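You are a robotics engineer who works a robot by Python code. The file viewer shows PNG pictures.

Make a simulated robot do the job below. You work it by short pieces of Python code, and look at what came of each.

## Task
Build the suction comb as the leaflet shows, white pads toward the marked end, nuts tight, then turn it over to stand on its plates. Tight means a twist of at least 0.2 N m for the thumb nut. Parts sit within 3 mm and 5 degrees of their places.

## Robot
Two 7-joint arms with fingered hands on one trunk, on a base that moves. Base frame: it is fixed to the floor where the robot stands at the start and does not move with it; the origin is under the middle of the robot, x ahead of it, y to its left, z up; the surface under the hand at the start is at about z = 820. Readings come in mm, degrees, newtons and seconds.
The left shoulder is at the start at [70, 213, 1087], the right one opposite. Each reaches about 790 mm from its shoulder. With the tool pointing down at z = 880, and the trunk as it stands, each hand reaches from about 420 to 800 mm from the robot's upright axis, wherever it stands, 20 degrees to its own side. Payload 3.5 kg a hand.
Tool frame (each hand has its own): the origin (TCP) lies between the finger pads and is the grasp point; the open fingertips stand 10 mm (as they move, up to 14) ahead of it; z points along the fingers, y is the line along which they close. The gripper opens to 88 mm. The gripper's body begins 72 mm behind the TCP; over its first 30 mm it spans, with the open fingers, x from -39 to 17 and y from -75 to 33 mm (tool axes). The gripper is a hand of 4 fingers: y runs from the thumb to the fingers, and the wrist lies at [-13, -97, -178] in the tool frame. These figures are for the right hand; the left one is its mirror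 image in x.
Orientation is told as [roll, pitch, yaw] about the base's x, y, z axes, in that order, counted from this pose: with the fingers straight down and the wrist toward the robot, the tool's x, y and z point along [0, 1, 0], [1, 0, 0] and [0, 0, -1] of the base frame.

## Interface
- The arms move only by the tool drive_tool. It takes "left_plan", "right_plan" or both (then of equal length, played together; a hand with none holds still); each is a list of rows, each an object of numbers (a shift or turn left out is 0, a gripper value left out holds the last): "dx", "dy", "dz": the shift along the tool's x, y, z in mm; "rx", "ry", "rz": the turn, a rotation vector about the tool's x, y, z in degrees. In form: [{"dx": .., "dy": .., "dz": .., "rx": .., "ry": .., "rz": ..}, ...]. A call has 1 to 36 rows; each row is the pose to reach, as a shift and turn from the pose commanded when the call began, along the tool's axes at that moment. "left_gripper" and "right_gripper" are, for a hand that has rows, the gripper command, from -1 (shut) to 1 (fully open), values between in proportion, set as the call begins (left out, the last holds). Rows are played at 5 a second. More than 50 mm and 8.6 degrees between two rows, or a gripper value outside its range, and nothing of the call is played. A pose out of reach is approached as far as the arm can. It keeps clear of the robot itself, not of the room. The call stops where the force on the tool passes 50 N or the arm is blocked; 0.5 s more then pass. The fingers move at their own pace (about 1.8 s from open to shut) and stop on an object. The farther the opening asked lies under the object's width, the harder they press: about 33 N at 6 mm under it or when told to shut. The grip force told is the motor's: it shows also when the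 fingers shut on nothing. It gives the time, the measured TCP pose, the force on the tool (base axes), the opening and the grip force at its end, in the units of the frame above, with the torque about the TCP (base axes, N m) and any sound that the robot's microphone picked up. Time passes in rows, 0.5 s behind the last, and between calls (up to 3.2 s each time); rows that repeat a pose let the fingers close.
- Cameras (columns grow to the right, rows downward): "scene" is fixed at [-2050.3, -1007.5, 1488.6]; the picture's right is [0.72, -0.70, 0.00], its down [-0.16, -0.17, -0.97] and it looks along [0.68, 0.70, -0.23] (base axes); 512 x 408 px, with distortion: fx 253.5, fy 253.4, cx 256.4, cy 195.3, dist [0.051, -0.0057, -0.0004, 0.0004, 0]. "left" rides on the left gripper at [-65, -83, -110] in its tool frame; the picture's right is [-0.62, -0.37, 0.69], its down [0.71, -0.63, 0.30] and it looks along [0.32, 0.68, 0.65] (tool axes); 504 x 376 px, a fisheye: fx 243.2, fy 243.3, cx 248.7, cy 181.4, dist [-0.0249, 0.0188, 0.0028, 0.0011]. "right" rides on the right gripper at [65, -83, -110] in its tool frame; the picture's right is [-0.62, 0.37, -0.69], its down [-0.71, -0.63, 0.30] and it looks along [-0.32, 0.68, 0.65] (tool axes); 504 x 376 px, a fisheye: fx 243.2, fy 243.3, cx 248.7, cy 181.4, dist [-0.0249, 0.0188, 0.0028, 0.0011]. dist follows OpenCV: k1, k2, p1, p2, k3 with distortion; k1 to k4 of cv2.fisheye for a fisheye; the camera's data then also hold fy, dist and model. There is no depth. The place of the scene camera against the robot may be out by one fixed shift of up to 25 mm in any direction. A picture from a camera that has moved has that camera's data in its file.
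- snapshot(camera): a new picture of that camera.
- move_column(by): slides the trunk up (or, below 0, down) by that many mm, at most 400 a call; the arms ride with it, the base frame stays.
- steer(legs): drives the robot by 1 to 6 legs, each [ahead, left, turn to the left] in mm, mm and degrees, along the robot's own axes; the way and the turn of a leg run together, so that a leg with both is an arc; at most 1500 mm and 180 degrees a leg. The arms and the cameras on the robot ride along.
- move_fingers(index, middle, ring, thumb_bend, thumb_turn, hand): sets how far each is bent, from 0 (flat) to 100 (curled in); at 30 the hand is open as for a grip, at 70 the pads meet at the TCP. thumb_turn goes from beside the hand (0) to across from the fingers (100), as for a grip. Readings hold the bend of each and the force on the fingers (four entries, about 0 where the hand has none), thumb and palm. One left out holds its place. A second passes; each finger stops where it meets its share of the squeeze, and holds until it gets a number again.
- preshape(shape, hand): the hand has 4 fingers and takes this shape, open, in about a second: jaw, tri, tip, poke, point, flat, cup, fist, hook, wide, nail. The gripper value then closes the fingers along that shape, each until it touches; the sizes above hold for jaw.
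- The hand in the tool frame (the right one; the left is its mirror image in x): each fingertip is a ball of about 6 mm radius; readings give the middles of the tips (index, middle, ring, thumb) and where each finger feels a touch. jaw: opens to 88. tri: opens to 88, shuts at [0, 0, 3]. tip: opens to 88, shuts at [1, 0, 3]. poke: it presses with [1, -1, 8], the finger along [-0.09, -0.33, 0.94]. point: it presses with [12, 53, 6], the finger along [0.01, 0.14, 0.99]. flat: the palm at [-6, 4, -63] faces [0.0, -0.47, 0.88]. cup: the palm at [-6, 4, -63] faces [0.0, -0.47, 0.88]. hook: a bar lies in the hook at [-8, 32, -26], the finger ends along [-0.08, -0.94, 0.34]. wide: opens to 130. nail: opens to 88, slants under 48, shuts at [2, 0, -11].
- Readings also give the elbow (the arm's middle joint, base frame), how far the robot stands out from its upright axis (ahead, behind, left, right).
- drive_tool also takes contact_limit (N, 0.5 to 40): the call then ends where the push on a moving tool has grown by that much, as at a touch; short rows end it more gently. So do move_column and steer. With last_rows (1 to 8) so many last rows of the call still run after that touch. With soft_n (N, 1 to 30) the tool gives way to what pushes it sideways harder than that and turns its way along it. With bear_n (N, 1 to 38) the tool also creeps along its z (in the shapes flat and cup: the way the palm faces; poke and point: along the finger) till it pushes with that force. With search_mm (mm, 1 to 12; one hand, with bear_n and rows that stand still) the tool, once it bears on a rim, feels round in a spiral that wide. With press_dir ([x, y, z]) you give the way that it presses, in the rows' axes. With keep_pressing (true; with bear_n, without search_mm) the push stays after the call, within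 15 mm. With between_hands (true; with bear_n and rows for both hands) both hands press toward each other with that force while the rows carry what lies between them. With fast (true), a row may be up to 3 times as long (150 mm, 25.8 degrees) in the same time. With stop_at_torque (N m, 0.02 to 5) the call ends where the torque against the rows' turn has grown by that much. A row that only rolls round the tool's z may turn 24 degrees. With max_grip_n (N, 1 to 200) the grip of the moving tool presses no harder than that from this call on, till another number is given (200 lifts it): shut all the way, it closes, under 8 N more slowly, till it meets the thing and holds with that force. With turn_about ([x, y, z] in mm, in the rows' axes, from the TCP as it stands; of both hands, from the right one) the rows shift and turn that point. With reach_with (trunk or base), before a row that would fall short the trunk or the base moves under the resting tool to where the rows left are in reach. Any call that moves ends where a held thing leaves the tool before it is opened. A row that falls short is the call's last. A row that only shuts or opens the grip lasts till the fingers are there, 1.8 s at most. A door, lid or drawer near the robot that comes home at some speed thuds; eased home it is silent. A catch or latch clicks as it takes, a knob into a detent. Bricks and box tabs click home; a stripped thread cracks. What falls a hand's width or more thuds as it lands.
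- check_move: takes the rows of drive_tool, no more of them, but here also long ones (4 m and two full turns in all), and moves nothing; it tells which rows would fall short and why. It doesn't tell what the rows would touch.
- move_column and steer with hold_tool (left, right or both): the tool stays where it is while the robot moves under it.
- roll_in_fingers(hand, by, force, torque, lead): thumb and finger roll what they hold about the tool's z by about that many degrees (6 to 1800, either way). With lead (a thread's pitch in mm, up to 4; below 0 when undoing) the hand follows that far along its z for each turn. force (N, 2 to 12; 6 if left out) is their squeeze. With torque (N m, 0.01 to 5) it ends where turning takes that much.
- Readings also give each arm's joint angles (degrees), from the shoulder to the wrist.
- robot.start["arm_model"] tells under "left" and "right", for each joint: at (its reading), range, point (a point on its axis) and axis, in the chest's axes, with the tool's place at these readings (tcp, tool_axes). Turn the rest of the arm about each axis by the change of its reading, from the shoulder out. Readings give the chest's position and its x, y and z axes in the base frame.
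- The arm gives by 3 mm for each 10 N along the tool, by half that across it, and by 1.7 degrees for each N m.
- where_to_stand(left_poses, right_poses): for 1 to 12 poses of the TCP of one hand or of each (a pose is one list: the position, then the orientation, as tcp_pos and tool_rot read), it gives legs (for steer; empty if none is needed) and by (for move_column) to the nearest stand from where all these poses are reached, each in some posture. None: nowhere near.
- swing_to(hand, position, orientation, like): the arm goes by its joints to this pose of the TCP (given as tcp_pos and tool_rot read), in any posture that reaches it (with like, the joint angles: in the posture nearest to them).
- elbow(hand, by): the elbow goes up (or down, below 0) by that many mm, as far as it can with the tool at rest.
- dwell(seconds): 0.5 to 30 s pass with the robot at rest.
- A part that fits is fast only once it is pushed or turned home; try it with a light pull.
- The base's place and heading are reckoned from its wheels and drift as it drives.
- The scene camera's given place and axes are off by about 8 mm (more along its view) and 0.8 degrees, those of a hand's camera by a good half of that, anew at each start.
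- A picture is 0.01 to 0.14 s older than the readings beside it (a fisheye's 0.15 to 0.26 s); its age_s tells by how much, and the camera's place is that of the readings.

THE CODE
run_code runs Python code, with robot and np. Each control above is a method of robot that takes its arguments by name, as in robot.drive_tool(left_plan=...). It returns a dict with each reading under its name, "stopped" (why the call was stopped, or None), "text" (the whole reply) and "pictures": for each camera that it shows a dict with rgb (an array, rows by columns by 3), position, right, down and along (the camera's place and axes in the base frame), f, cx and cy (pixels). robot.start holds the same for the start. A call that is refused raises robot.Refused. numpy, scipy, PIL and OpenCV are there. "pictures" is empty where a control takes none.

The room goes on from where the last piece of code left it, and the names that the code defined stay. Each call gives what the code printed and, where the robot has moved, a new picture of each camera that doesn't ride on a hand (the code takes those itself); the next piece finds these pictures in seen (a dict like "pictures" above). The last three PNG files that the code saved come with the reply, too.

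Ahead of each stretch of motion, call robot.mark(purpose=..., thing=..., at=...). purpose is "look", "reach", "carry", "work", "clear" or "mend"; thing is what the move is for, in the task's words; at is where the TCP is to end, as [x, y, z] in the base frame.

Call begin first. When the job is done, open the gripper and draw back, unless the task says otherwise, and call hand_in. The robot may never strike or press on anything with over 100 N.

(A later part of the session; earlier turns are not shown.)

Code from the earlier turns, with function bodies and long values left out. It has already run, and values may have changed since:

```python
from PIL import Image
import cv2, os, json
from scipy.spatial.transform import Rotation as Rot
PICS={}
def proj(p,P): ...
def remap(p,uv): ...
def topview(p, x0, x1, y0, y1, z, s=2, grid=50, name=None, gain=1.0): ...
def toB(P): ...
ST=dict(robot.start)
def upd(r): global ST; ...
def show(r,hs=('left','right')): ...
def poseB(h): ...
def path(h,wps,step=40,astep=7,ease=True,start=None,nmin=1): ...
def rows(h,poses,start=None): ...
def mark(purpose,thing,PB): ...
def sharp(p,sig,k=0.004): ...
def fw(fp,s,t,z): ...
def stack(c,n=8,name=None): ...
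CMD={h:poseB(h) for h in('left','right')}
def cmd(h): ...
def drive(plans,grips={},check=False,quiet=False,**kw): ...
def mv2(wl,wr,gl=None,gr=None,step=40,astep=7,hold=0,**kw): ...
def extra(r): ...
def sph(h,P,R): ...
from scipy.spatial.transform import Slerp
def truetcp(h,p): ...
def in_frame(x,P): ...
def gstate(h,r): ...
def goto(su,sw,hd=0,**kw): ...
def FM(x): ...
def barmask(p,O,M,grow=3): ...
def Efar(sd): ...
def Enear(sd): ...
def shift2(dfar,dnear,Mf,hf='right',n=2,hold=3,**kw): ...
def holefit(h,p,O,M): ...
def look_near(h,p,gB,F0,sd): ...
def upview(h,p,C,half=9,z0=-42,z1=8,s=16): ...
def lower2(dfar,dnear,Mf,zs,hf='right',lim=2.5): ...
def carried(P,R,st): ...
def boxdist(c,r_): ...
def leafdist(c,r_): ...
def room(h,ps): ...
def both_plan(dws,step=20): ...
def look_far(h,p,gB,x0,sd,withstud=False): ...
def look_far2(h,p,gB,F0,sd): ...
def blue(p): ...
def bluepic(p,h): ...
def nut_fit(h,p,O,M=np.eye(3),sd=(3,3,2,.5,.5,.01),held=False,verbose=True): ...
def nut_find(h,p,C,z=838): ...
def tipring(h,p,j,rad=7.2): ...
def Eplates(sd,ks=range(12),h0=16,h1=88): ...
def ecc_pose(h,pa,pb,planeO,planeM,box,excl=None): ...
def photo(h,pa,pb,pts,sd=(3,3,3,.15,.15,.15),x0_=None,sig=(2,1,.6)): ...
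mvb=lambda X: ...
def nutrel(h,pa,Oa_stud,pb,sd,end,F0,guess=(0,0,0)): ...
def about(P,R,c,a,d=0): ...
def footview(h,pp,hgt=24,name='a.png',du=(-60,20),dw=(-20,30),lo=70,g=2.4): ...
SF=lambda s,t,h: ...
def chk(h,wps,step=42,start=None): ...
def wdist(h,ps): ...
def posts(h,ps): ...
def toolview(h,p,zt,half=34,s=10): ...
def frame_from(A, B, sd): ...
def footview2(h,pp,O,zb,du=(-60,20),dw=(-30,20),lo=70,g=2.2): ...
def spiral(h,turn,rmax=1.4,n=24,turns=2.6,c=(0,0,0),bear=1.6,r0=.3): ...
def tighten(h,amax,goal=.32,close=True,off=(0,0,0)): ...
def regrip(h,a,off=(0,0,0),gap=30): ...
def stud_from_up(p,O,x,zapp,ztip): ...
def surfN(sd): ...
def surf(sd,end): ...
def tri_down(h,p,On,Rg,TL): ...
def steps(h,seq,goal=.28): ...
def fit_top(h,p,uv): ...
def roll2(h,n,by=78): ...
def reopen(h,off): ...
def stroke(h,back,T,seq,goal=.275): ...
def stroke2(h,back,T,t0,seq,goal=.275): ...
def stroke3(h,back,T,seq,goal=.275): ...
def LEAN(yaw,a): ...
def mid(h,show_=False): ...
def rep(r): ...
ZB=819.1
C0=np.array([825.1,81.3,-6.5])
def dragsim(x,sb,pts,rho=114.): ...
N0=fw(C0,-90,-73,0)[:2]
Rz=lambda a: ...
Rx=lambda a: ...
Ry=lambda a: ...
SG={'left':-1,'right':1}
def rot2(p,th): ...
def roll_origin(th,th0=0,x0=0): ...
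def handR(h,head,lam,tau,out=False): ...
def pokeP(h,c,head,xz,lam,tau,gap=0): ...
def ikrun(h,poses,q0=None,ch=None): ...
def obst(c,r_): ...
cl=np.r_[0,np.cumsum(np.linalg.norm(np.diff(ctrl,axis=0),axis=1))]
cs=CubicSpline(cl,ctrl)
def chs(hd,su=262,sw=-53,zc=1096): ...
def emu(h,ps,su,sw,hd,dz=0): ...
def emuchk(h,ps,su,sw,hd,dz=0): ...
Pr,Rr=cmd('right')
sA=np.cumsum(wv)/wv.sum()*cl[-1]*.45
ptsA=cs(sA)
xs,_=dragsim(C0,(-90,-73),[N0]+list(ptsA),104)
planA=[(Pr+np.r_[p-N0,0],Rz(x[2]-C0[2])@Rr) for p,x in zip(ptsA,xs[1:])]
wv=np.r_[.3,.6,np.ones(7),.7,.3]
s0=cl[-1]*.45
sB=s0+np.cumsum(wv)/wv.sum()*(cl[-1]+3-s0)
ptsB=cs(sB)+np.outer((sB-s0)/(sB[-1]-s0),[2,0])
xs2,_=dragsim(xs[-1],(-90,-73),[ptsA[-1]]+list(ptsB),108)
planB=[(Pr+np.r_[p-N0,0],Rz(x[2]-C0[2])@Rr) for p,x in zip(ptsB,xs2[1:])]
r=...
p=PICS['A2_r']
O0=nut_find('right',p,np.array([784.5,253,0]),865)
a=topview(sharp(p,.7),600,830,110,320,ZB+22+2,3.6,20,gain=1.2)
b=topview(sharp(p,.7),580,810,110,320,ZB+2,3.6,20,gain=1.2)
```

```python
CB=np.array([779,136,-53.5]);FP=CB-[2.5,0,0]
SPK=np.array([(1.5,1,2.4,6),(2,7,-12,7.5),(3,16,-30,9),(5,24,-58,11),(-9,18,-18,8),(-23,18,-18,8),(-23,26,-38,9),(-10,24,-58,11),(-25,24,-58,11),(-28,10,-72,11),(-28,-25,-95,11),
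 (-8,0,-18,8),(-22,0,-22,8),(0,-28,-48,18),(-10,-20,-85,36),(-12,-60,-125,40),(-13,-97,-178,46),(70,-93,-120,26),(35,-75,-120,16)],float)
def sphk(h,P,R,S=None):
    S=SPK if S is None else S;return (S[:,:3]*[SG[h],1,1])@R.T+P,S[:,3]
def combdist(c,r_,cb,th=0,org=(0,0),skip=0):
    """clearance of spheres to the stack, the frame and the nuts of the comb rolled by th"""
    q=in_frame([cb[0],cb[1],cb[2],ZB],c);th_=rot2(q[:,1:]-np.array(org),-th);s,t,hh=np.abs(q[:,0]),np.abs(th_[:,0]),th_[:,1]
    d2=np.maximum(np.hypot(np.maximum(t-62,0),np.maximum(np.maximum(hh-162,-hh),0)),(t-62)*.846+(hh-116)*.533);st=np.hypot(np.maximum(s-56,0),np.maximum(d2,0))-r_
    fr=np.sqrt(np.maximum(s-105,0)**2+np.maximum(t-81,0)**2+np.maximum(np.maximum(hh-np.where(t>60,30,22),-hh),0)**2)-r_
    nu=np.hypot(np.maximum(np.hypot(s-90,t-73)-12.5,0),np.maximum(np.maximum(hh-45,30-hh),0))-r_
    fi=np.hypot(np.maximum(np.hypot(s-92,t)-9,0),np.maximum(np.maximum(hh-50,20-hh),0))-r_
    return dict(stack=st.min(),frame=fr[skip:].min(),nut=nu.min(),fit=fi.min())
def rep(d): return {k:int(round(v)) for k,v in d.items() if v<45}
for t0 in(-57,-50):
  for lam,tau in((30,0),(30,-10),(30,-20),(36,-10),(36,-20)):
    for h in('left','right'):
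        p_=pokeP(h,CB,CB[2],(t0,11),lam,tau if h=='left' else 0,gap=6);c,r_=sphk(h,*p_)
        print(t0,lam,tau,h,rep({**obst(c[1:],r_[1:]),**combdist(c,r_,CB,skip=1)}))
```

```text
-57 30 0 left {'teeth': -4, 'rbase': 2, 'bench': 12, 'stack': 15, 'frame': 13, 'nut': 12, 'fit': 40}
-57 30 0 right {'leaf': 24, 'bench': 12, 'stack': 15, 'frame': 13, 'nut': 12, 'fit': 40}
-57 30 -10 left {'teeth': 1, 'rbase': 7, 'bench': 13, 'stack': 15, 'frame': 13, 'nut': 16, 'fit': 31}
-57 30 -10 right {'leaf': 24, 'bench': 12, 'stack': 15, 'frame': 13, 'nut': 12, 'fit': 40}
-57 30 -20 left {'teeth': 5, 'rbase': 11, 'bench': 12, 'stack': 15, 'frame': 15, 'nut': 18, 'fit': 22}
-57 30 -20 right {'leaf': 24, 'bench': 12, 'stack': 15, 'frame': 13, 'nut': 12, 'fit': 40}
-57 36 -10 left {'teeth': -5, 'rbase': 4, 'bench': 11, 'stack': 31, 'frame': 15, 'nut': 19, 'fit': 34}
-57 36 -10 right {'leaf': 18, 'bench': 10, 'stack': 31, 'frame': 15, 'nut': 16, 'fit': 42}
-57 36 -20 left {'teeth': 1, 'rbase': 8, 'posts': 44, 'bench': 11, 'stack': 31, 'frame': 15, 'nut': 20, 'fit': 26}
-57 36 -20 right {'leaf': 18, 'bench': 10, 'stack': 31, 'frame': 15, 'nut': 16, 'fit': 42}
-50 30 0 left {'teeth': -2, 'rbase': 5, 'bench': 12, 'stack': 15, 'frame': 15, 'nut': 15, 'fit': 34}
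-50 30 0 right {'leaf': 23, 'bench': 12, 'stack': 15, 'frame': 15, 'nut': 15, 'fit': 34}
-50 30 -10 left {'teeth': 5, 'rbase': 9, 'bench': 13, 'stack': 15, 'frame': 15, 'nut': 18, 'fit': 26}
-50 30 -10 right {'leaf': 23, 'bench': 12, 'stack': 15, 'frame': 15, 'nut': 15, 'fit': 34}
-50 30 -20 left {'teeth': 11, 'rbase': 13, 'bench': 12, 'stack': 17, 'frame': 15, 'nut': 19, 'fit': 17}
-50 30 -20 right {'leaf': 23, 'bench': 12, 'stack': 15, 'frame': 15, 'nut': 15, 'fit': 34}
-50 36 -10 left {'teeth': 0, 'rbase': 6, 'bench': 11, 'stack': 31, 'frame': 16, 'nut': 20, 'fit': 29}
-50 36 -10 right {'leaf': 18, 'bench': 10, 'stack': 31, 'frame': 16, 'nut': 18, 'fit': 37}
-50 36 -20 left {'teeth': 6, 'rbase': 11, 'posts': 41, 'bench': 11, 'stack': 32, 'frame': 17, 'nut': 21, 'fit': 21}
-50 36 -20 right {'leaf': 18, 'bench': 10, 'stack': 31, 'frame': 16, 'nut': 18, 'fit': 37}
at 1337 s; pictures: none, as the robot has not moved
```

```python
T0=-53;LAM=31
CT=np.array([762,140,-89.])
def pinchP(h,c,head,xz,tau,s=92,back=0):
    R=handR(h,head,0,tau,out=True);B=fw([c[0],c[1],head],SG[h]*s,xz[0],ZB+xz[1]);return B-R@np.array([0,-1.5,3+back]),R
def seqB(h):
    ps=[pokeP(h,CB,CB[2],(T0,11),LAM,-20 if h=='left' else 0)]
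    for k in(.33,.66,1):
        c=CB+k*(CT-CB);ps.append(pokeP(h,c,c[2],(T0,11),LAM,(-20*(1-k)) if h=='left' else 0))
    for th,tau in((15,0),(30,0),(45,3),(60,8),(75,15),(90,22),(100,27),(108,30)):
        o=roll_origin(th);ps.append(pokeP(h,CT,CT[2],o+rot2((T0,11),th),LAM,tau))
    return ps
def seqC(h):
    o=roll_origin(108);x0=o+rot2((4,12),108);ps=[pinchP(h,CT,CT[2],x0,42,back=40),pinchP(h,CT,CT[2],x0,42)]
    for dx,z,tau in((0,110,40),(0,135,35),(10,152,30),(30,150,28)): ps.append(pinchP(h,CT,CT[2],(x0[0]+dx,z),tau))
    return ps
def emuchk2(h,ps,su,sw,hd,dz=0):
    e=emu(h,ps,su,sw,hd,dz);pre=path(h,[e[0]],150,20,False,CMD[h])
    t=robot.check_move(**{h+'_plan':rows(h,(pre+e[1:])[:36],CMD[h])})['text'];return len(pre),len(e),t.split('\n')[0][:170]
for st in((261,-57,4),(261,-57,10),(261,-57,16)):
    for h in('left','right'):
        print(st,h,'B',emuchk2(h,seqB(h),*st),wdist(h,emu(h,seqB(h),*st))[[0,3,-1]]);print(st,h,'C',emuchk2(h,seqC(h),*st),wdist(h,emu(h,seqC(h),*st))[[0,1,-1]])
for h in('left','right'):
    os_=[obst(*[a[1:] for a in sphk(h,*p_)]) for p_ in seqB(h)];print(h,rep({k:min(o[k] for o in os_) for k in os_[0]}),[p_[0].round().tolist() for p_ in seqB(h)[3::4]])
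    os_=[obst(*sph(h,*p_)) for p_ in seqC(h)];print(h,rep({k:min(o[k] for o in os_) for k in os_[0]}),seqC(h)[1][0].round())
```

```text
(261, -57, 4) left B (5, 12, 'every row is in reach') [405 392 475]
(261, -57, 4) left C (8, 6, 'every row is in reach') [453 480 544]
(261, -57, 4) right B (5, 12, 'right hand would fall short: row 10, 11, 12, 13, 14, 15, 16 (row 10: the arm would meet the other arm; short by 30.0 mm and 0.0 degrees; the last pose is in reach with th') [523 453 523]
(261, -57, 4) right C (8, 6, 'right hand would fall short: row 6, 7, 8, 9, 10, 11, 12, 13 (row 6: joint 5, 7 at its end (1 is at the shoulder); short by 29.0 mm and 17.0 degrees; another posture of th') [454 480 541]
(261, -57, 10) left B (5, 12, 'every row is in reach') [427 413 497]
(261, -57, 10) left C (8, 6, 'left hand would fall short: row 2, 3, 4, 5, 6, 7, 8, 9, 10, 11, 12, 13 (row 2: the arm would meet the other arm; short by 5.0 mm and 7.0 degrees; another posture of the a') [474 501 565]
(261, -57, 10) right B (4, 12, 'every row is in reach') [500 430 500]
(261, -57, 10) right C (8, 6, 'right hand would fall short: row 5, 6, 7, 8, 9, 10, 11, 12, 13 (row 5: joint 5, 7 at its end (1 is at the shoulder); short by 3.0 mm and 2.0 degrees; another posture of t') [430 456 517]
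(261, -57, 16) left B (4, 12, 'every row is in reach') [450 435 520]
(261, -57, 16) left C (8, 6, 'left hand would fall short: row 2, 3, 4, 5, 6, 7, 8, 9, 10, 11, 12, 13 (row 2: the arm would meet the other arm; short by 7.0 mm and 8.0 degrees; another posture of the a') [495 523 587]
(261, -57, 16) right B (4, 12, 'every row is in reach') [477 407 476]
(261, -57, 16) right C (8, 6, 'right hand would fall short: row 5, 6, 7, 8, 9, 10, 11, 12, 13 (row 5: joint 5, 7 at its end (1 is at the shoulder); short by 6.0 mm and 6.0 degrees; another posture of t') [407 433 494]
left {'teeth': 12, 'rbase': 14, 'posts': 17, 'wplate': 33, 'bench': 12} [[706.0, 250.0, 833.0], [781.0, 252.0, 942.0], [894.0, 254.0, 963.0]]
left {} [878. 233. 909.]
right {'tray': -6, 'leaf': 28, 'bench': 12} [[709.0, 28.0, 833.0], [785.0, 29.0, 942.0], [898.0, 31.0, 963.0]]
right {} [881.  52. 909.]
at 1337 s; pictures: scene
```

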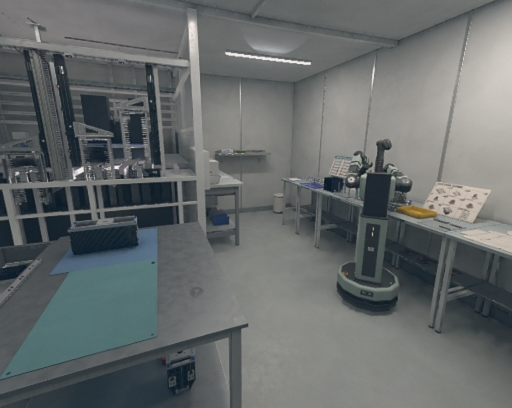

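```python
def turnpath(via,ct,n=9):
    out=[]
    for k in np.linspace(0,1,n):
        c=(1-k)**2*CB+2*k*(1-k)*np.r_[via,(CB[2]+ct[2])/2]+k*k*ct;out.append(c)
    return out
for via,ct in(((780,165),(768,146,-89)),((785,170),(772,148,-89)),((780,170),(765,148,-90)),((780,175),(768,152,-90))):
    cs_=turnpath(via,np.array(ct,float));o={}
    for h in('left','right'):
        os_=[obst(*[a[1:] for a in sphk(h,*pokeP(h,c,c[2],(T0,11),LAM,(-20*(1-k)) if h=='left' else 0))]) for k,c in zip(np.linspace(0,1,9),cs_)];o[h]=rep({k:min(o_[k] for o_ in os_) for k in os_[0]})
    print(via,ct,o,'corner w',max(fw(c,-105,81,0)[1] for c in cs_).round(),'min u',min(fw(c,-105,-81,0)[0] for c in cs_).round())
Pr,Rr=cmd('right')
HR=pokeP('right',CB,CB[2],(T0,11+45),LAM,0,gap=14)
sl=Slerp([0,1],Rot.from_matrix(np.array([Rr,HR[1]])));RR=lambda k:sl(k).as_matrix()
wr=[(Pr+[0,0,22],Rr),(Pr+[-8,-12,48],RR(.03)),((680,105,925),RR(.25)),((735,35,922),RR(.6)),((795,0,900),RR(.95)),HR]
ps=path('right',wr,32,7,True,CMD['right'])
for p_ in ps:
    c,r_=sph('right',*p_);print(p_[0].round(),rep({**obst(c,r_),**combdist(c,r_,CB)}))
HL=pokeP('left',CB,CB[2],(T0,155),LAM,-20,gap=12);ax=np.r_[261.5,-55,0];HLpre=about(*HL,ax,36.3);print(HL[0].round(),HLpre[0].round())
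pl_=path('left',[HLpre],32,7,True,CMD['left'],nmin=len(ps));print(len(pl_),len(ps))
print([rep(obst(*sphk('left',*about(*HL,ax,a)))) for a in range(0,37,6)])
drive({'left':pl_,'right':ps},check=True)
```

```text
(780, 165) (768, 146, -89) {'left': {'teeth': 12, 'rbase': 14, 'posts': 11, 'wplate': 26, 'bench': 12}, 'right': {'tray': 5, 'leaf': 28, 'bench': 12}} corner w 279.0 min u 651.0
(785, 170) (772, 148, -89) {'left': {'teeth': 12, 'rbase': 14, 'posts': 12, 'wplate': 23, 'bench': 12}, 'right': {'tray': 8, 'leaf': 28, 'bench': 12}} corner w 282.0 min u 651.0
(780, 170) (765, 148, -90) {'left': {'teeth': 12, 'rbase': 14, 'posts': 8, 'wplate': 26, 'bench': 12}, 'right': {'tray': 8, 'leaf': 28, 'bench': 12}} corner w 282.0 min u 651.0
(780, 175) (768, 152, -90) {'left': {'teeth': 12, 'rbase': 14, 'posts': 6, 'wplate': 22, 'bench': 12}, 'right': {'tray': 11, 'leaf': 28, 'bench': 12}} corner w 285.0 min u 651.0
[679. 189. 882.] {'teeth': 43, 'stack': 6, 'frame': 24, 'nut': 9, 'fit': 29}
[673. 179. 909.] {'stack': 12, 'nut': 31}
[674. 153. 917.] {'stack': 9, 'nut': 39}
[678. 123. 922.] {'stack': 13}
[687.  96. 925.] {'stack': 22}
[705.  73. 924.] {'stack': 21}
[724.  49. 923.] {'stack': 20}
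[745.  29. 918.] {'stack': 16, 'nut': 41}
[769.  15. 910.] {'tray': 40, 'stack': 16, 'frame': 44, 'nut': 32}
[793.   1. 901.] {'leaf': 39, 'stack': 37, 'frame': 39, 'nut': 25}
[805.   2. 885.] {'leaf': 20, 'bench': 44, 'stack': 45, 'frame': 34, 'nut': 18}
[810.   3. 878.] {'leaf': 12, 'bench': 37, 'stack': 44, 'frame': 28, 'nut': 17, 'fit': 42}
[663. 203. 977.] [432. 391. 977.]
14 12
[{}, {}, {'posts': 42}, {}, {}, {}, {}]
Traceback (most recent call last):
  File "code319", line 21, in <module>
    drive({'left':pl_,'right':ps},check=True)
    ~~~~~^^^^^^^^^^^^^^^^^^^^^^^^^^^^^^^^^^^^
  File "code61", line 11, in drive
    if check: t=robot.check_move(**a)['text'];print(t.split('\n')[0] if t.startswith('every') else t);return t.startswith('every')
                ~~~~~~~~~~~~~~~~^^^^^
Refused: give rows for one hand, or as many for the one as for the other
at 1337 s; pictures: none, as the robot has not moved
```

```python
HR=pokeP('right',CB,CB[2],(T0,11+45),LAM,0,gap=9)
wr=[(Pr+[0,2,20],Rr),(Pr+[-18,-8,48],RR(.03)),((664,100,925),RR(.25)),((722,28,922),RR(.6)),((790,2,900),RR(.95)),HR]
ps=path('right',wr,32,7,True,CMD['right'],nmin=14)
print([rep({**obst(*sph('right',*p_)),**combdist(*sph('right',*p_),CB)}).get('stack') for p_ in ps],len(ps),ps[0][0].round(),ps[1][0].round())
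if drive({'left':pl_,'right':ps},check=True):
    mark('reach','suction comb',HR[0])
    r=drive({'left':pl_,'right':ps})
    p=stack('right',6,'B0_r');Image.fromarray(cv2.resize(p['rgb'].astype(np.uint8),None,fx=2.4,fy=2.4,interpolation=cv2.INTER_CUBIC)).save('b.png')
    Image.fromarray(topview(sharp(p,.7),680,960,-120,160,ZB+23,3,20,gain=1.2)).save('a.png')
```

```text
[7, 16, 21, 19, 29, 35, 35, 35, 34, 22, 21, 36, 40, 40] 14 [679. 191. 880.] [668. 185. 903.]
every row is in reach
t 1340.3 stopped None
left B [431.6 390.4 977. ] rpyB [ 23.   29.  174.4] F [ 0.1 -0.6 -0.3] T [-0.01  0.01 -0.02] open 32.2 grip 0.0 q [139.4, 20.3, 35.9, 93.4, 67.7, -63.0, 79.5]
right B [808.2   2.9 876.5] rpyB [  0.1  31.1 -53.3] F [-0.4 -0.5 -0.5] T [-0.05 -0.02  0.  ] open 0.0 grip 18.1 q [147.6, 43.3, 12.6, 112.2, 54.2, -21.4, 58.3]
at 1340 s; pictures: scene, b.png, a.png
```

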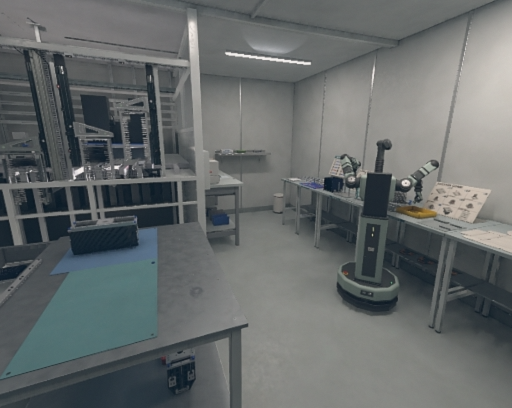

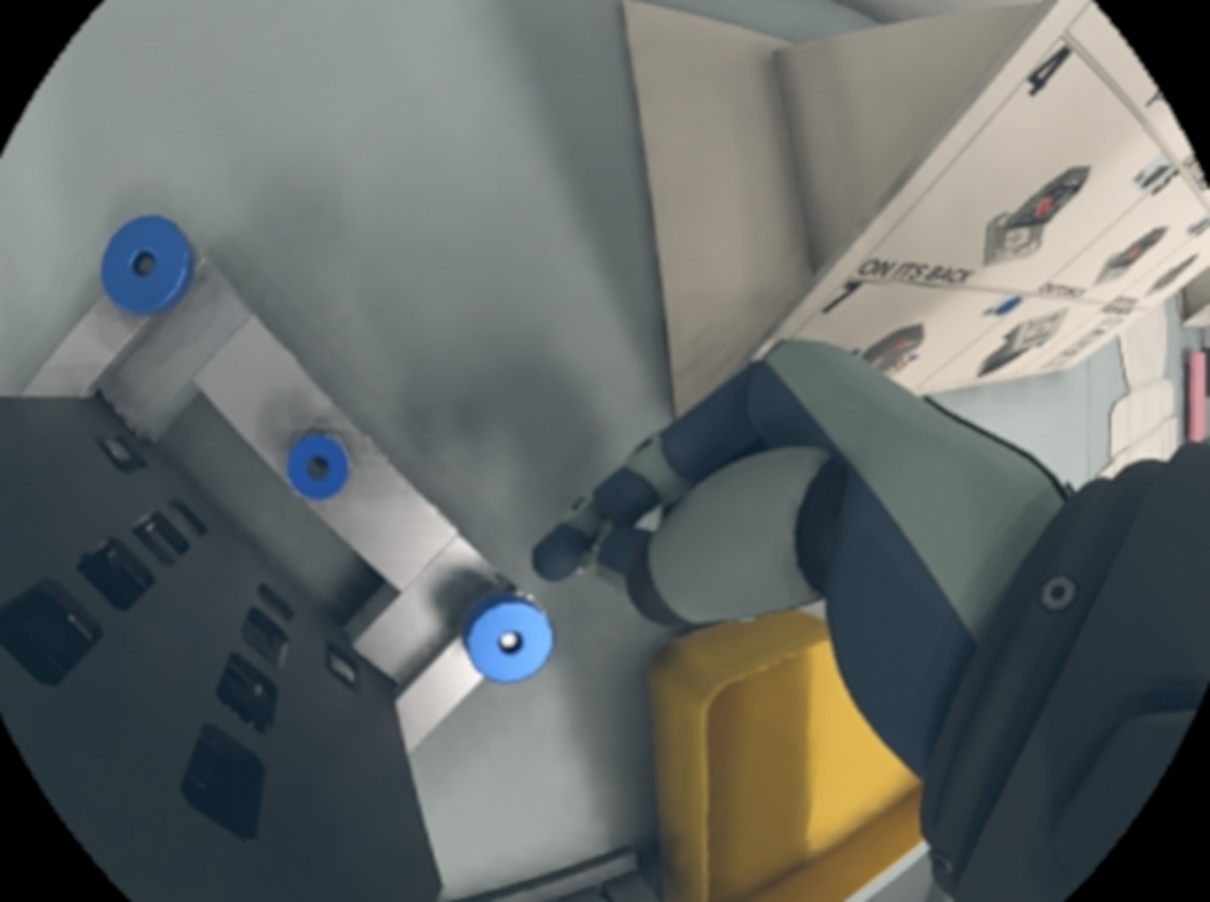

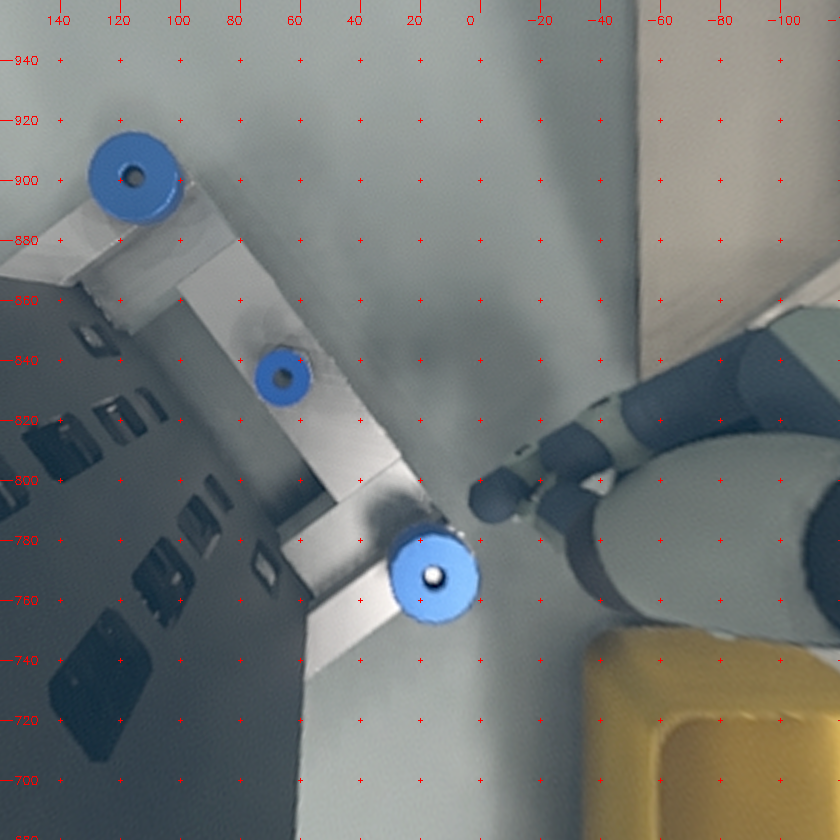

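```python
mark('reach','suction comb',cmd('right')[0])
for h in('right','left'):
    r=upd(robot.preshape(shape='poke',hand=h));print(h,r[h+'_fingertips'],r[h+'_bend'],r[h+'_opening'],r[h+'_finger forces'],r['stopped']);extra(r)
r=goto(261,-56,10,hold_tool='right');show(r);extra(r)
pl=stack('left',6,'B1_l');pr=stack('right',6,'B1_r')
Image.fromarray(np.hstack([cv2.resize(p['rgb'].astype(np.uint8),None,fx=1.8,fy=1.8,interpolation=cv2.INTER_CUBIC) for p in(pl,pr)])).save('a.png')
```

```text
right [[0.6, 4.5, 4.2], [-7.4, -3.1, -38.4], [-21.6, -5.5, -41.8], [9.4, 0.7, -31.8]] [67.0, 91.0, 92.0, 100.0, 93.0] 0.0 [0.0, 0.0, 0.0, 0.0, 0.0, 0.0] None
left [[-1.7, 2.9, 3.3], [6.8, -3.1, -33.2], [20.9, -5.5, -42.0], [-10.2, 0.4, -32.2]] [70.0, 89.0, 92.0, 100.0, 93.0] 0.1 [0.0, 0.1, 0.0, 0.0, 0.0, 0.0] None
leg [  0.7   0.8 -36.3] -> [259.3 -52.7] 10.1 None [ 264.6  -53.4 1095.5] 1349.0
t 1349.0 stopped None
left B [661.9 205.6 977.2] rpyB [ 23.1  29.  138.2] F [-0.2 -0.6  0.5] T [ 0.01 -0.02  0.01] open 0.1 grip 0.1 q [139.5, 20.3, 35.9, 93.4, 67.7, -62.9, 79.5]
right B [807.4   6.2 875.8] rpyB [ -0.1  31.  -53.6] F [-0.3 -0.  -0.2] T [0.04 0.01 0.02] open 0.0 grip 0.1 q [121.8, -6.6, 34.5, 72.1, 45.6, -42.8, 53.7]
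at 1349 s; pictures: scene, a.png
```

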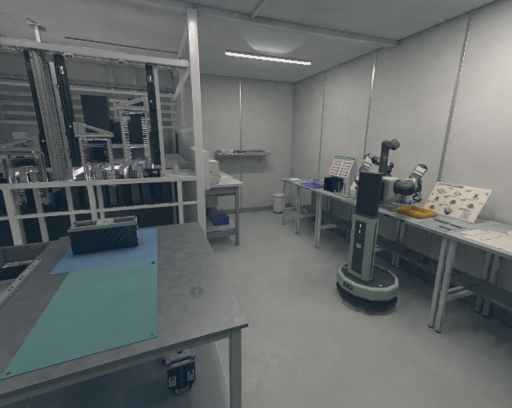

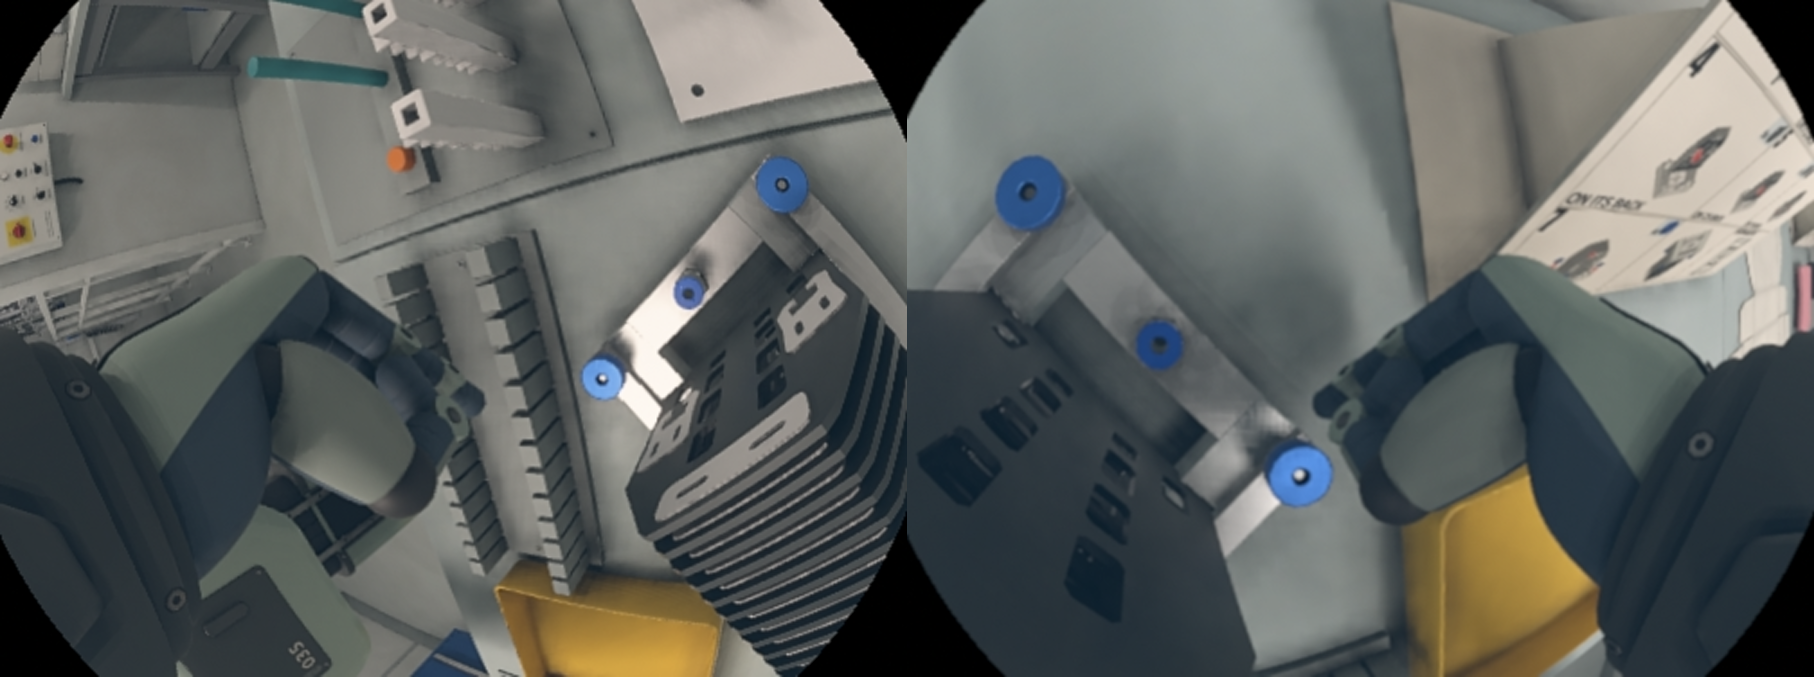

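```python
def nutpos(h,p,s,t,cb,z):
    O0=nut_find(h,p,fw(cb,s,t,0),z);O_,M_,pts=nut_fit(h,p,O0,sd=(3,3,.3,.5,.5,.01));return O_,pts
def endfit(h,p,cb,z,name=None):
    a,pa=nutpos(h,p,SG[h]*90,-73,cb,z);b,pb=nutpos(h,p,SG[h]*90,73,cb,z);d=b-a;hd=np.degrees(np.arctan2(d[1],d[0]))-90;m=(a+b)/2
    c=fw([m[0],m[1],hd],-SG[h]*90,0,0);print(h,'span',np.linalg.norm(d[:2]).round(1),'centre',c[:2].round(1),'head',round(hd,2),'pic tcp',truetcp(h,p)[0].round(1),'cmd',cmd(h)[0].round(1))
    return np.array([c[0],c[1],hd])
for z in(861,863,865):
    cl_=endfit('left',pl,CB,z);cr_=endfit('right',pr,CB,z)
print(ST['left_fingertips'],ST['right_fingertips'])
a=topview(sharp(pl,.45),580,860,100,380,ZB+22,3,20,gain=1.2);b=topview(sharp(pr,.7),680,960,-120,160,ZB+23,3,20,gain=1.2)
Image.fromarray(np.hstack([a,b])).save('a.png')
```

```text
nut [668.7 163.5 860.9] tilt [-0.2 -0.1] {0: (18, -0.58), 1: (28, 0.07), 2: (21, 0.03)}
nut [786.4 250.1 861.1] tilt [ 0.  -0.1] {0: (24, -0.51), 1: (28, -0.0), 2: (21, 0.02)}
left span 146.1 centre [780.9 134.3] head -53.66 pic tcp [661.9 204.  976.6] cmd [661.9 205.6 977.2]
nut [777.4  18.1 863.3] tilt [ 0.4 -0. ] {0: (17, -0.59), 1: (28, -0.0), 2: (21, -0.05)}
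nut [894.5 104.  867.5] tilt [-0.2 -0. ] {0: (24, -0.42), 1: (28, 0.04), 2: (20, 0.01)}
right span 145.2 centre [782.8 133.6] head -53.77 pic tcp [806.7   7.5 876.6] cmd [807.4   6.2 875.8]
nut [669.5 164.3 862.7] tilt [-0.5 -0.4] {0: (18, -0.57), 1: (28, 0.12), 2: (21, 0.08)}
nut [786.1 250.2 862.9] tilt [ 0.1 -0.1] {0: (24, -0.47), 1: (28, 0.06), 2: (20, 0.11)}
left span 144.9 centre [781.2 134.8] head -53.62 pic tcp [661.9 204.  976.6] cmd [661.9 205.6 977.2]
nut [777.3  18.1 863.1] tilt [ 0.6 -0. ] {0: (17, -0.59), 1: (28, -0.01), 2: (21, -0.05)}
nut [894.6 104.  867.5] tilt [-0.2 -0. ] {0: (24, -0.42), 1: (28, 0.03), 2: (20, 0.01)}
right span 145.3 centre [782.7 133.6] head -53.77 pic tcp [806.7   7.5 876.6] cmd [807.4   6.2 875.8]
nut [668.5 163.3 860.4] tilt [-0.1  0. ] {0: (18, -0.58), 1: (28, 0.05), 2: (21, 0.02)}
nut [785.8 250.3 864.7] tilt [ 0.2 -0. ] {0: (24, -0.48), 1: (28, 0.1), 2: (21, 0.2)}
left span 146.0 centre [780.8 134.5] head -53.44 pic tcp [661.9 204.  976.6] cmd [661.9 205.6 977.2]
nut [778.   18.4 864.6] tilt [-0.1 -0.3] {0: (17, -0.56), 1: (28, 0.09), 2: (21, 0.02)}
nut [894.6 104.  867.4] tilt [-0.2 -0.1] {0: (24, -0.43), 1: (28, 0.02), 2: (20, 0.01)}
right span 144.6 centre [783.  133.8] head -53.72 pic tcp [806.7   7.5 876.6] cmd [807.4   6.2 875.8]
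[[-2.9, 0.5, 2.9], [6.9, -2.9, -40.1], [21.1, -6.3, -46.0], [-5.4, -2.5, -34.6]] [[2.3, 1.0, 2.8], [-6.6, -3.3, -39.2], [-20.5, -5.3, -46.5], [5.2, -3.1, -33.7]]
at 1349 s; pictures: a.png
```

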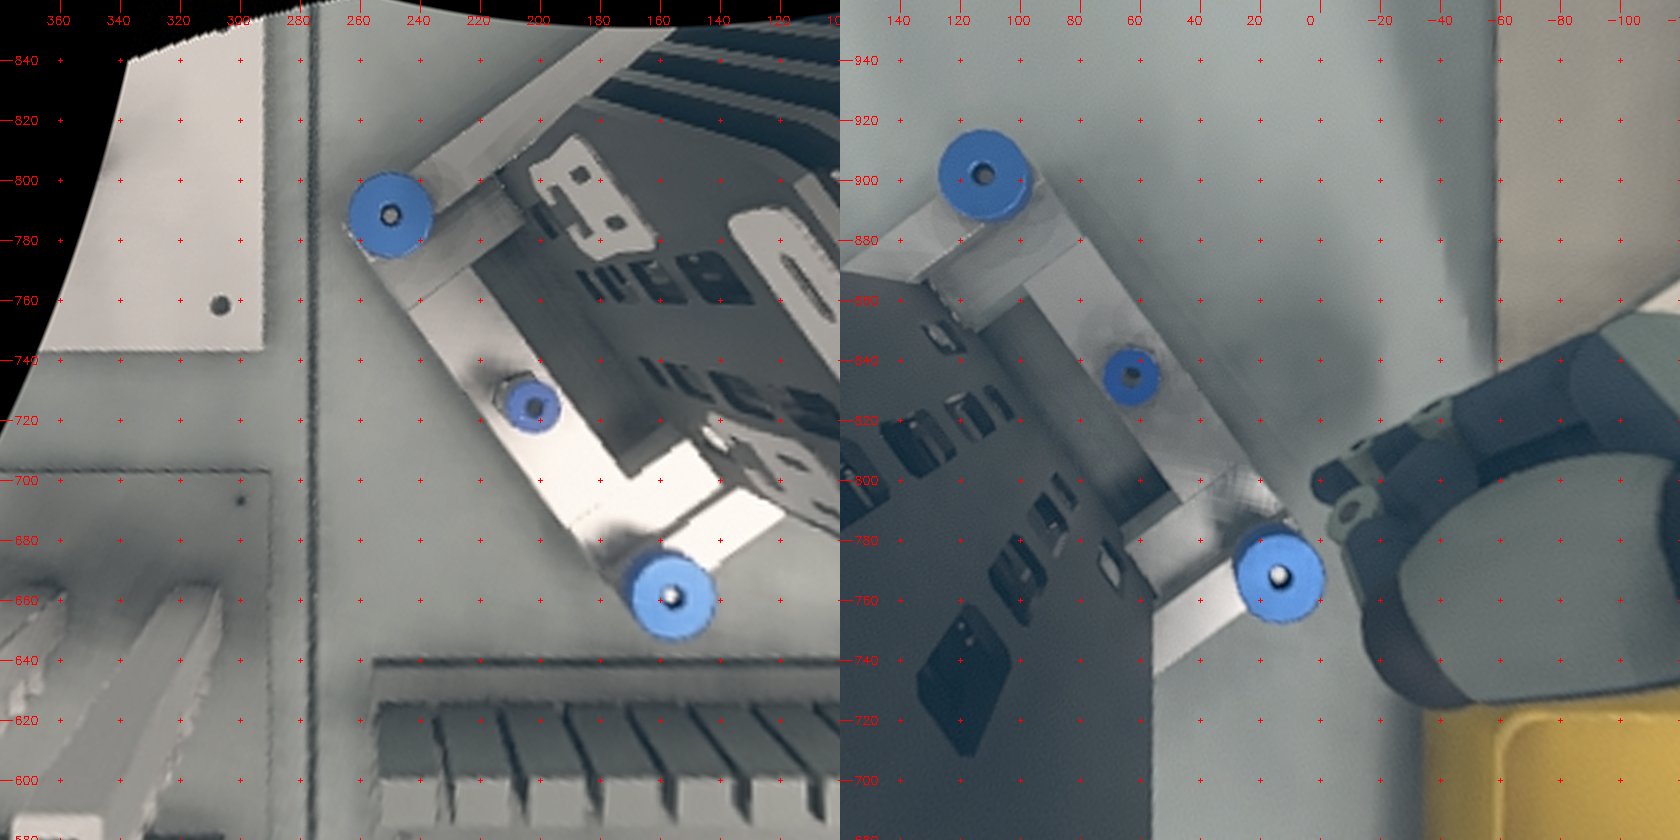

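```python
def sideview(h,p,x0,s=5):
    P,R=truetcp(h,p);ys=np.arange(-80,60,1/s);zs=np.arange(-110,25,1/s);Yy,Zz=np.meshgrid(ys,zs);Q=np.stack([np.full_like(Yy,x0*SG[h]),Yy,Zz],-1)@R.T+P
    im=np.ascontiguousarray(np.clip(255*(remap(sharp(p,.6),proj(p,Q))/255.)**(1/1.4),0,255).astype(np.uint8))
    for y in range(-80,60,20):
        cv2.putText(im,str(y),(int((y+80)*s),12),0,.4,(255,0,0),1)
        for z in range(-100,25,20): cv2.drawMarker(im,(int((y+80)*s),int((z+110)*s)),(255,0,0),cv2.MARKER_CROSS,6,1)
    for z in range(-100,25,20): cv2.putText(im,str(z),(2,int((z+110)*s)),0,.4,(255,0,0),1)
    for tp in ST[h+'_fingertips']: cv2.circle(im,(int((tp[1]+80)*s),int((tp[2]+110)*s)),6*s,(0,255,0),1)
    return im
Image.fromarray(np.hstack([sideview('right',pr,3),sideview('left',pl,3)])).save('a.png')
```

```text
at 1349 s; pictures: a.png
```

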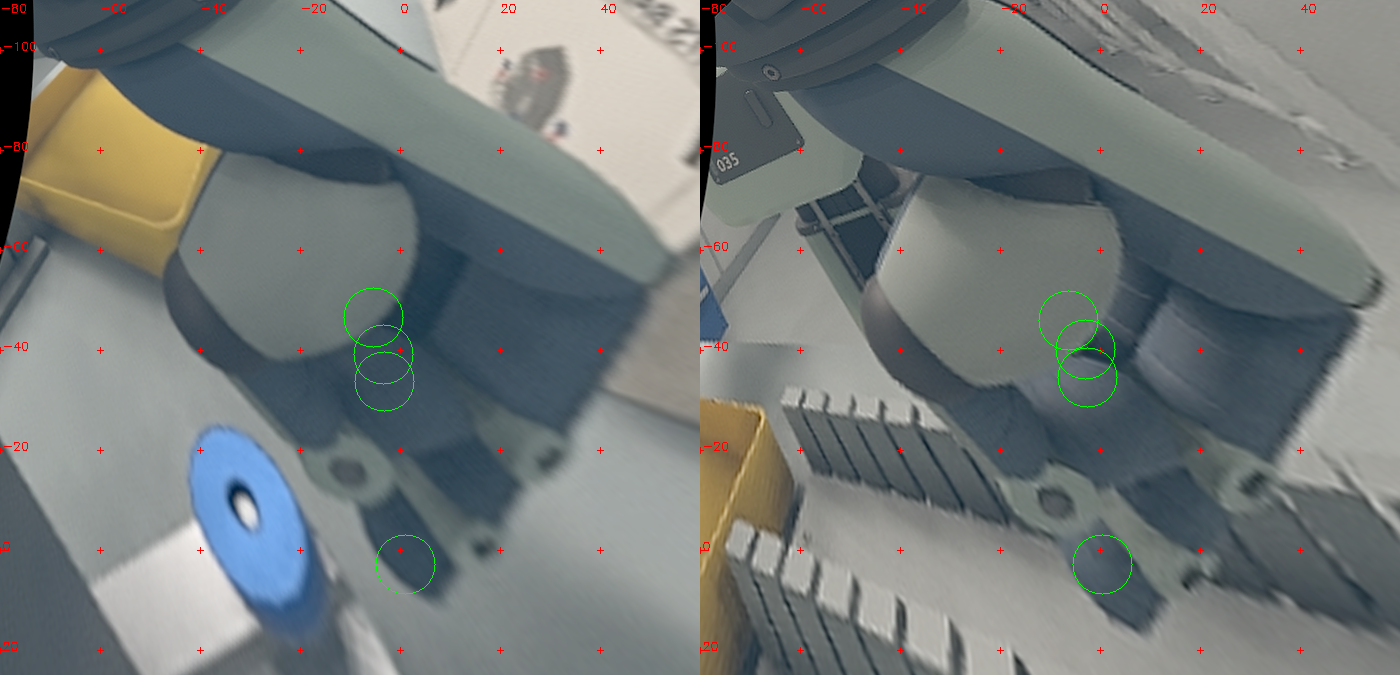

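```python
mark('reach','suction comb',cmd('right')[0])
for h in('right','left'):
    r=upd(robot.move_fingers(thumb_bend=45,thumb_turn=8,hand=h));print(h,r[h+'_fingertips'],r[h+'_bend'],r[h+'_shape'],r[h+'_finger forces'],r['stopped']);extra(r)
pl=stack('left',6,'B2_l');pr=stack('right',6,'B2_r')
Image.fromarray(np.hstack([cv2.resize(p['rgb'].astype(np.uint8),None,fx=1.8,fy=1.8,interpolation=cv2.INTER_CUBIC) for p in(pl,pr)])).save('a.png')
print(r['text'])
```

```text
right [[2.3, 1.0, 2.8], [-6.6, -3.3, -39.2], [-20.5, -5.3, -46.5], [40.3, -32.0, -6.6]] [71.0, 93.0, 95.0, 43.0, 70.0] fingers [0.0, 0.0, 0.0, 0.1, 0.0, 0.1] None
left [[-2.9, 0.5, 2.9], [6.9, -2.9, -40.1], [21.1, -6.3, -46.0], [-66.0, -28.6, -22.4]] [71.0, 93.0, 95.0, 39.0, 46.0] fingers [0.1, 0.1, 0.1, 0.0, 0.1, 0.1] None
time_s: 1353.1
left_tcp_pos: [690.4, -61.3, 977.1]
left_tool_rot: [23.1, 29.0, 116.0]
left_wrist_force: [-0.3, -1.0, 0.1]
left_mean force: [-0.01, -0.04, 0.07]
left_torque: [0.0, 0.02, 0.0]
left_opening: 60.2
left_finger_force: 0.1
left_shape: fingers
left_bend: [71.0, 93.0, 95.0, 39.0, 46.0]
left_finger forces: [0.1, 0.1, 0.1, 0.0, 0.1, 0.1]
left_fingertips: [[-2.9, 0.5, 2.9], [6.9, -2.9, -40.1], [21.1, -6.3, -46.0], [-66.0, -28.6, -22.4]]
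left_joint angles: [139.5, 20.2, 36.2, 93.5, 67.7, -63.0, 79.8]
left_elbow: [547.5, 86.7, 1298.3]
right_tcp_pos: [749.5, -301.8, 875.6]
right_tool_rot: [-0.1, 31.0, -75.9]
right_wrist_force: [-0.5, 0.0, 0.5]
right_mean force: [0.02, -0.09, -0.1]
right_torque: [-0.01, -0.02, 0.01]
right_opening: 54.5
right_finger_force: 0.1
right_shape: fingers
right_bend: [71.0, 93.0, 95.0, 41.0, 53.0]
right_finger forces: [0.0, 0.0, 0.0, 0.0, 0.0, 0.0]
right_fingertips: [[2.3, 1.0, 2.8], [-6.6, -3.3, -39.2], [-20.5, -5.3, -46.5], [59.8, -30.8, -17.9]]
right_joint angles: [121.8, -6.3, 34.5, 72.5, 45.5, -42.6, 53.7]
right_elbow: [508.9, -379.4, 1228.6]
trunk travel left (down, up): [-660.0, 180.0]
robot x, y, heading: [219.9, -147.2, -12.2]
stands out: [620.0, 265.0, 373.0, 271.0]
chest position: [224.5, -149.7, 1095.5]
chest axes: [[0.9779, -0.2089, -0.0037], [0.2089, 0.9779, -0.0006], [0.0037, -0.0002, 1.0]]
at 1353 s; pictures: scene, a.png
```

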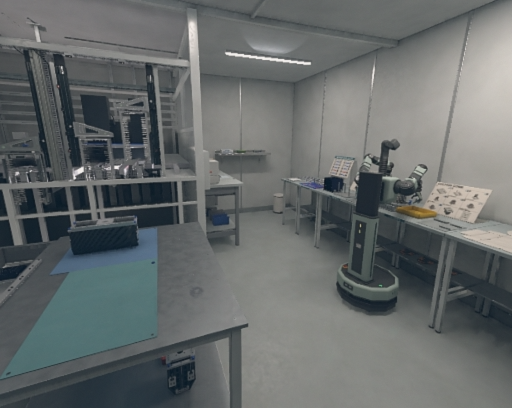

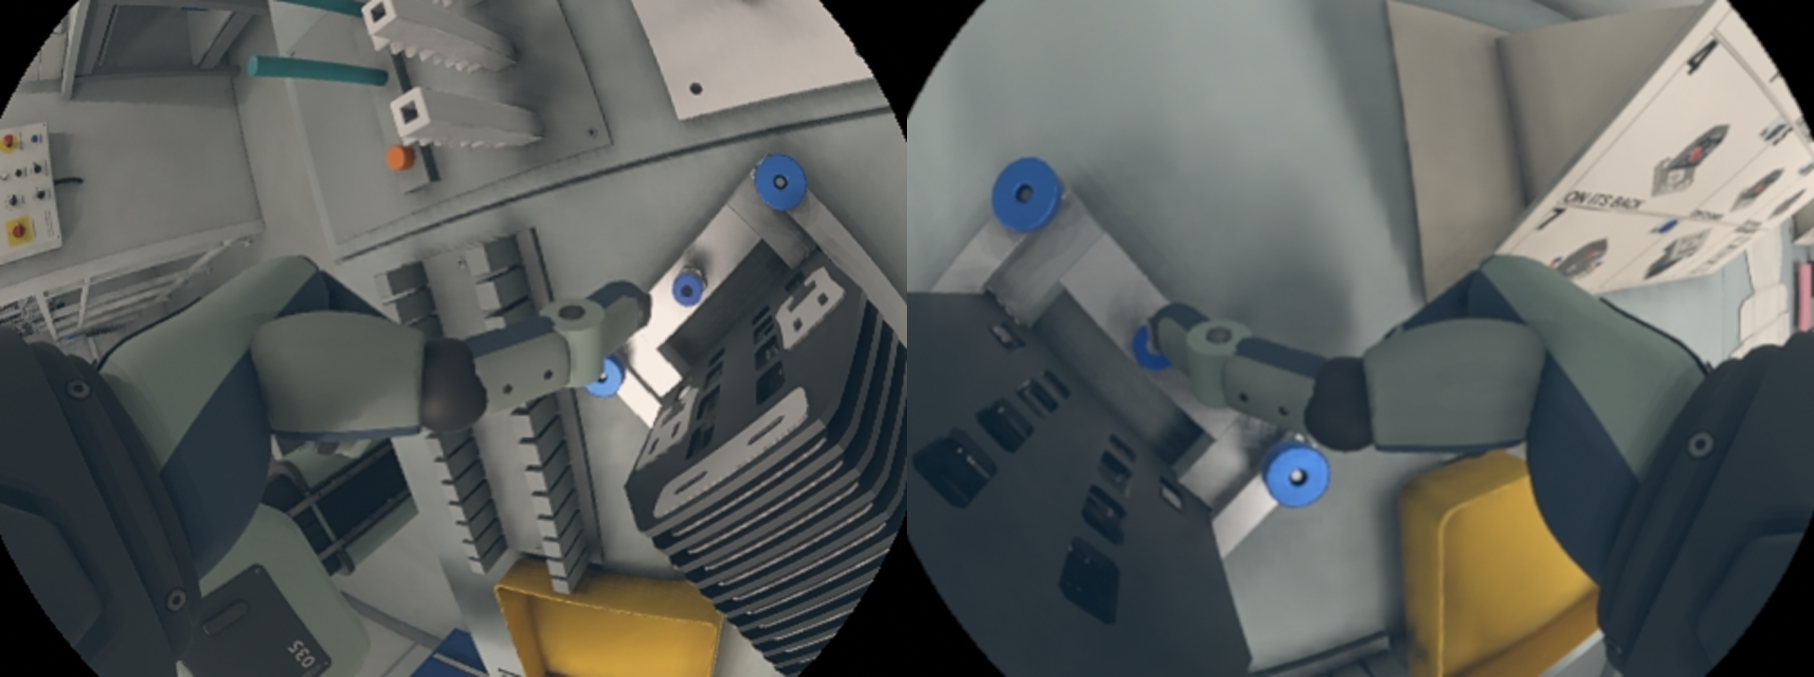

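```python
r=robot.snapshot(camera='right');print({k:v for k,v in r.items() if k not in('pictures','text')});print(r['text'][:600])
t=robot.check_move(left_plan=[{'dx':0}],right_plan=[{'dx':0}])['text'];print(t)
for h in('left','right'):
    ln=[l for l in t.split('\n') if l.startswith(h+' fingertips')][0];tp=np.array(eval(ln.split(': ')[1]));P,R=poseB(h);print(h,((toB(tp)-P)@R).round(1))
```

```text
{'stopped': None, 'taken': ''}
taken
every row is in reach
left fingertips at the last pose, as now bent (base frame): [[691.0, -62.0, 973.0], [691.0, -43.0, 1013.0], [680.0, -45.0, 1024.0], [764.0, -56.0, 986.0]]
right fingertips at the last pose, as now bent (base frame): [[750.0, -300.0, 873.0], [746.0, -320.0, 911.0], [733.0, -325.0, 919.0], [803.0, -270.0, 908.0]]
left [[ -1.8   1.2   3.6]
 [  7.5  -3.2 -39.5]
 [ 21.8  -5.9 -45.4]
 [-65.2 -28.4 -21.8]]
right [[  0.9  -0.1   3.1]
 [ -7.9  -3.8 -39. ]
 [-21.7  -6.5 -46.7]
 [ 59.6 -32.  -18.7]]
at 1353 s; pictures: scene
```

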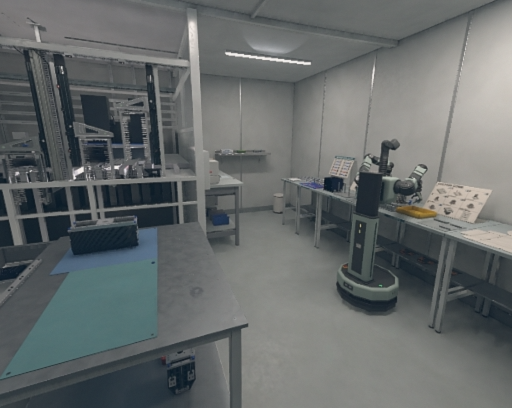

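```python
CB=np.array([782,134,-53.7]);FP=CB-[2.5,0,0];BALL=np.array([2.5,.8,2.9])
HL=pokeP('left',CB,CB[2],(T0,11+50),LAM,-20,gap=7);HR=pokeP('right',CB,CB[2],(T0,11+45),LAM,0,gap=7)
mark('reach','suction comb',HL[0])
r=mv2([HL],[HR],step=30,max_grip_n=200)
for h in('right','left'):
    r=upd(robot.move_fingers(thumb_bend=50,thumb_turn=0,hand=h));print(h,r[h+'_fingertips'],r[h+'_bend'],r[h+'_shape'],r[h+'_finger forces'],r['stopped']);extra(r)
print(r['right_fingertips'],r['right_bend'])
pl=stack('left',6,'B3_l');pr=stack('right',6,'B3_r')
Image.fromarray(np.hstack([cv2.resize(p['rgb'].astype(np.uint8),None,fx=1.8,fy=1.8,interpolation=cv2.INTER_CUBIC) for p in(pl,pr)])).save('a.png')
```

```text
t 1354.6 stopped None
left B [668.8 195.4 882.9] rpyB [ 23.1  29.  138.2] F [-0.3 -0.5  0.1] T [0.01 0.01 0.02] open 86.4 grip 0.2 q [126.4, 23.1, 39.3, 95.6, 59.9, -49.7, 88.0]
right B [807.8   4.1 877.7] rpyB [ -0.1  31.  -53.6] F [ 0.3 -0.1 -0.6] T [ 0.01 -0.02  0.04] open 85.6 grip 0.1 q [122.2, -6.1, 34.5, 72.9, 45.6, -42.6, 53.7]
right [[2.3, 1.0, 2.8], [-6.6, -3.3, -39.2], [-20.5, -5.3, -46.5], [83.8, -4.9, -59.6]] [71.0, 93.0, 95.0, 41.0, 4.0] fingers [0.1, 0.0, 0.0, 0.1, 0.0, 0.0] None
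left [[-2.9, 0.5, 2.9], [6.9, -2.9, -40.1], [21.1, -6.3, -46.0], [-84.0, -5.2, -60.3]] [71.0, 93.0, 95.0, 42.0, 4.0] fingers [0.0, 0.0, 0.0, 0.0, 0.0, 0.0] None
[[2.3, 1.0, 2.8], [-6.6, -3.3, -39.2], [-20.5, -5.3, -46.5], [83.8, -4.9, -59.6]] [71.0, 93.0, 95.0, 41.0, 4.0]
at 1356 s; pictures: scene, a.png
```

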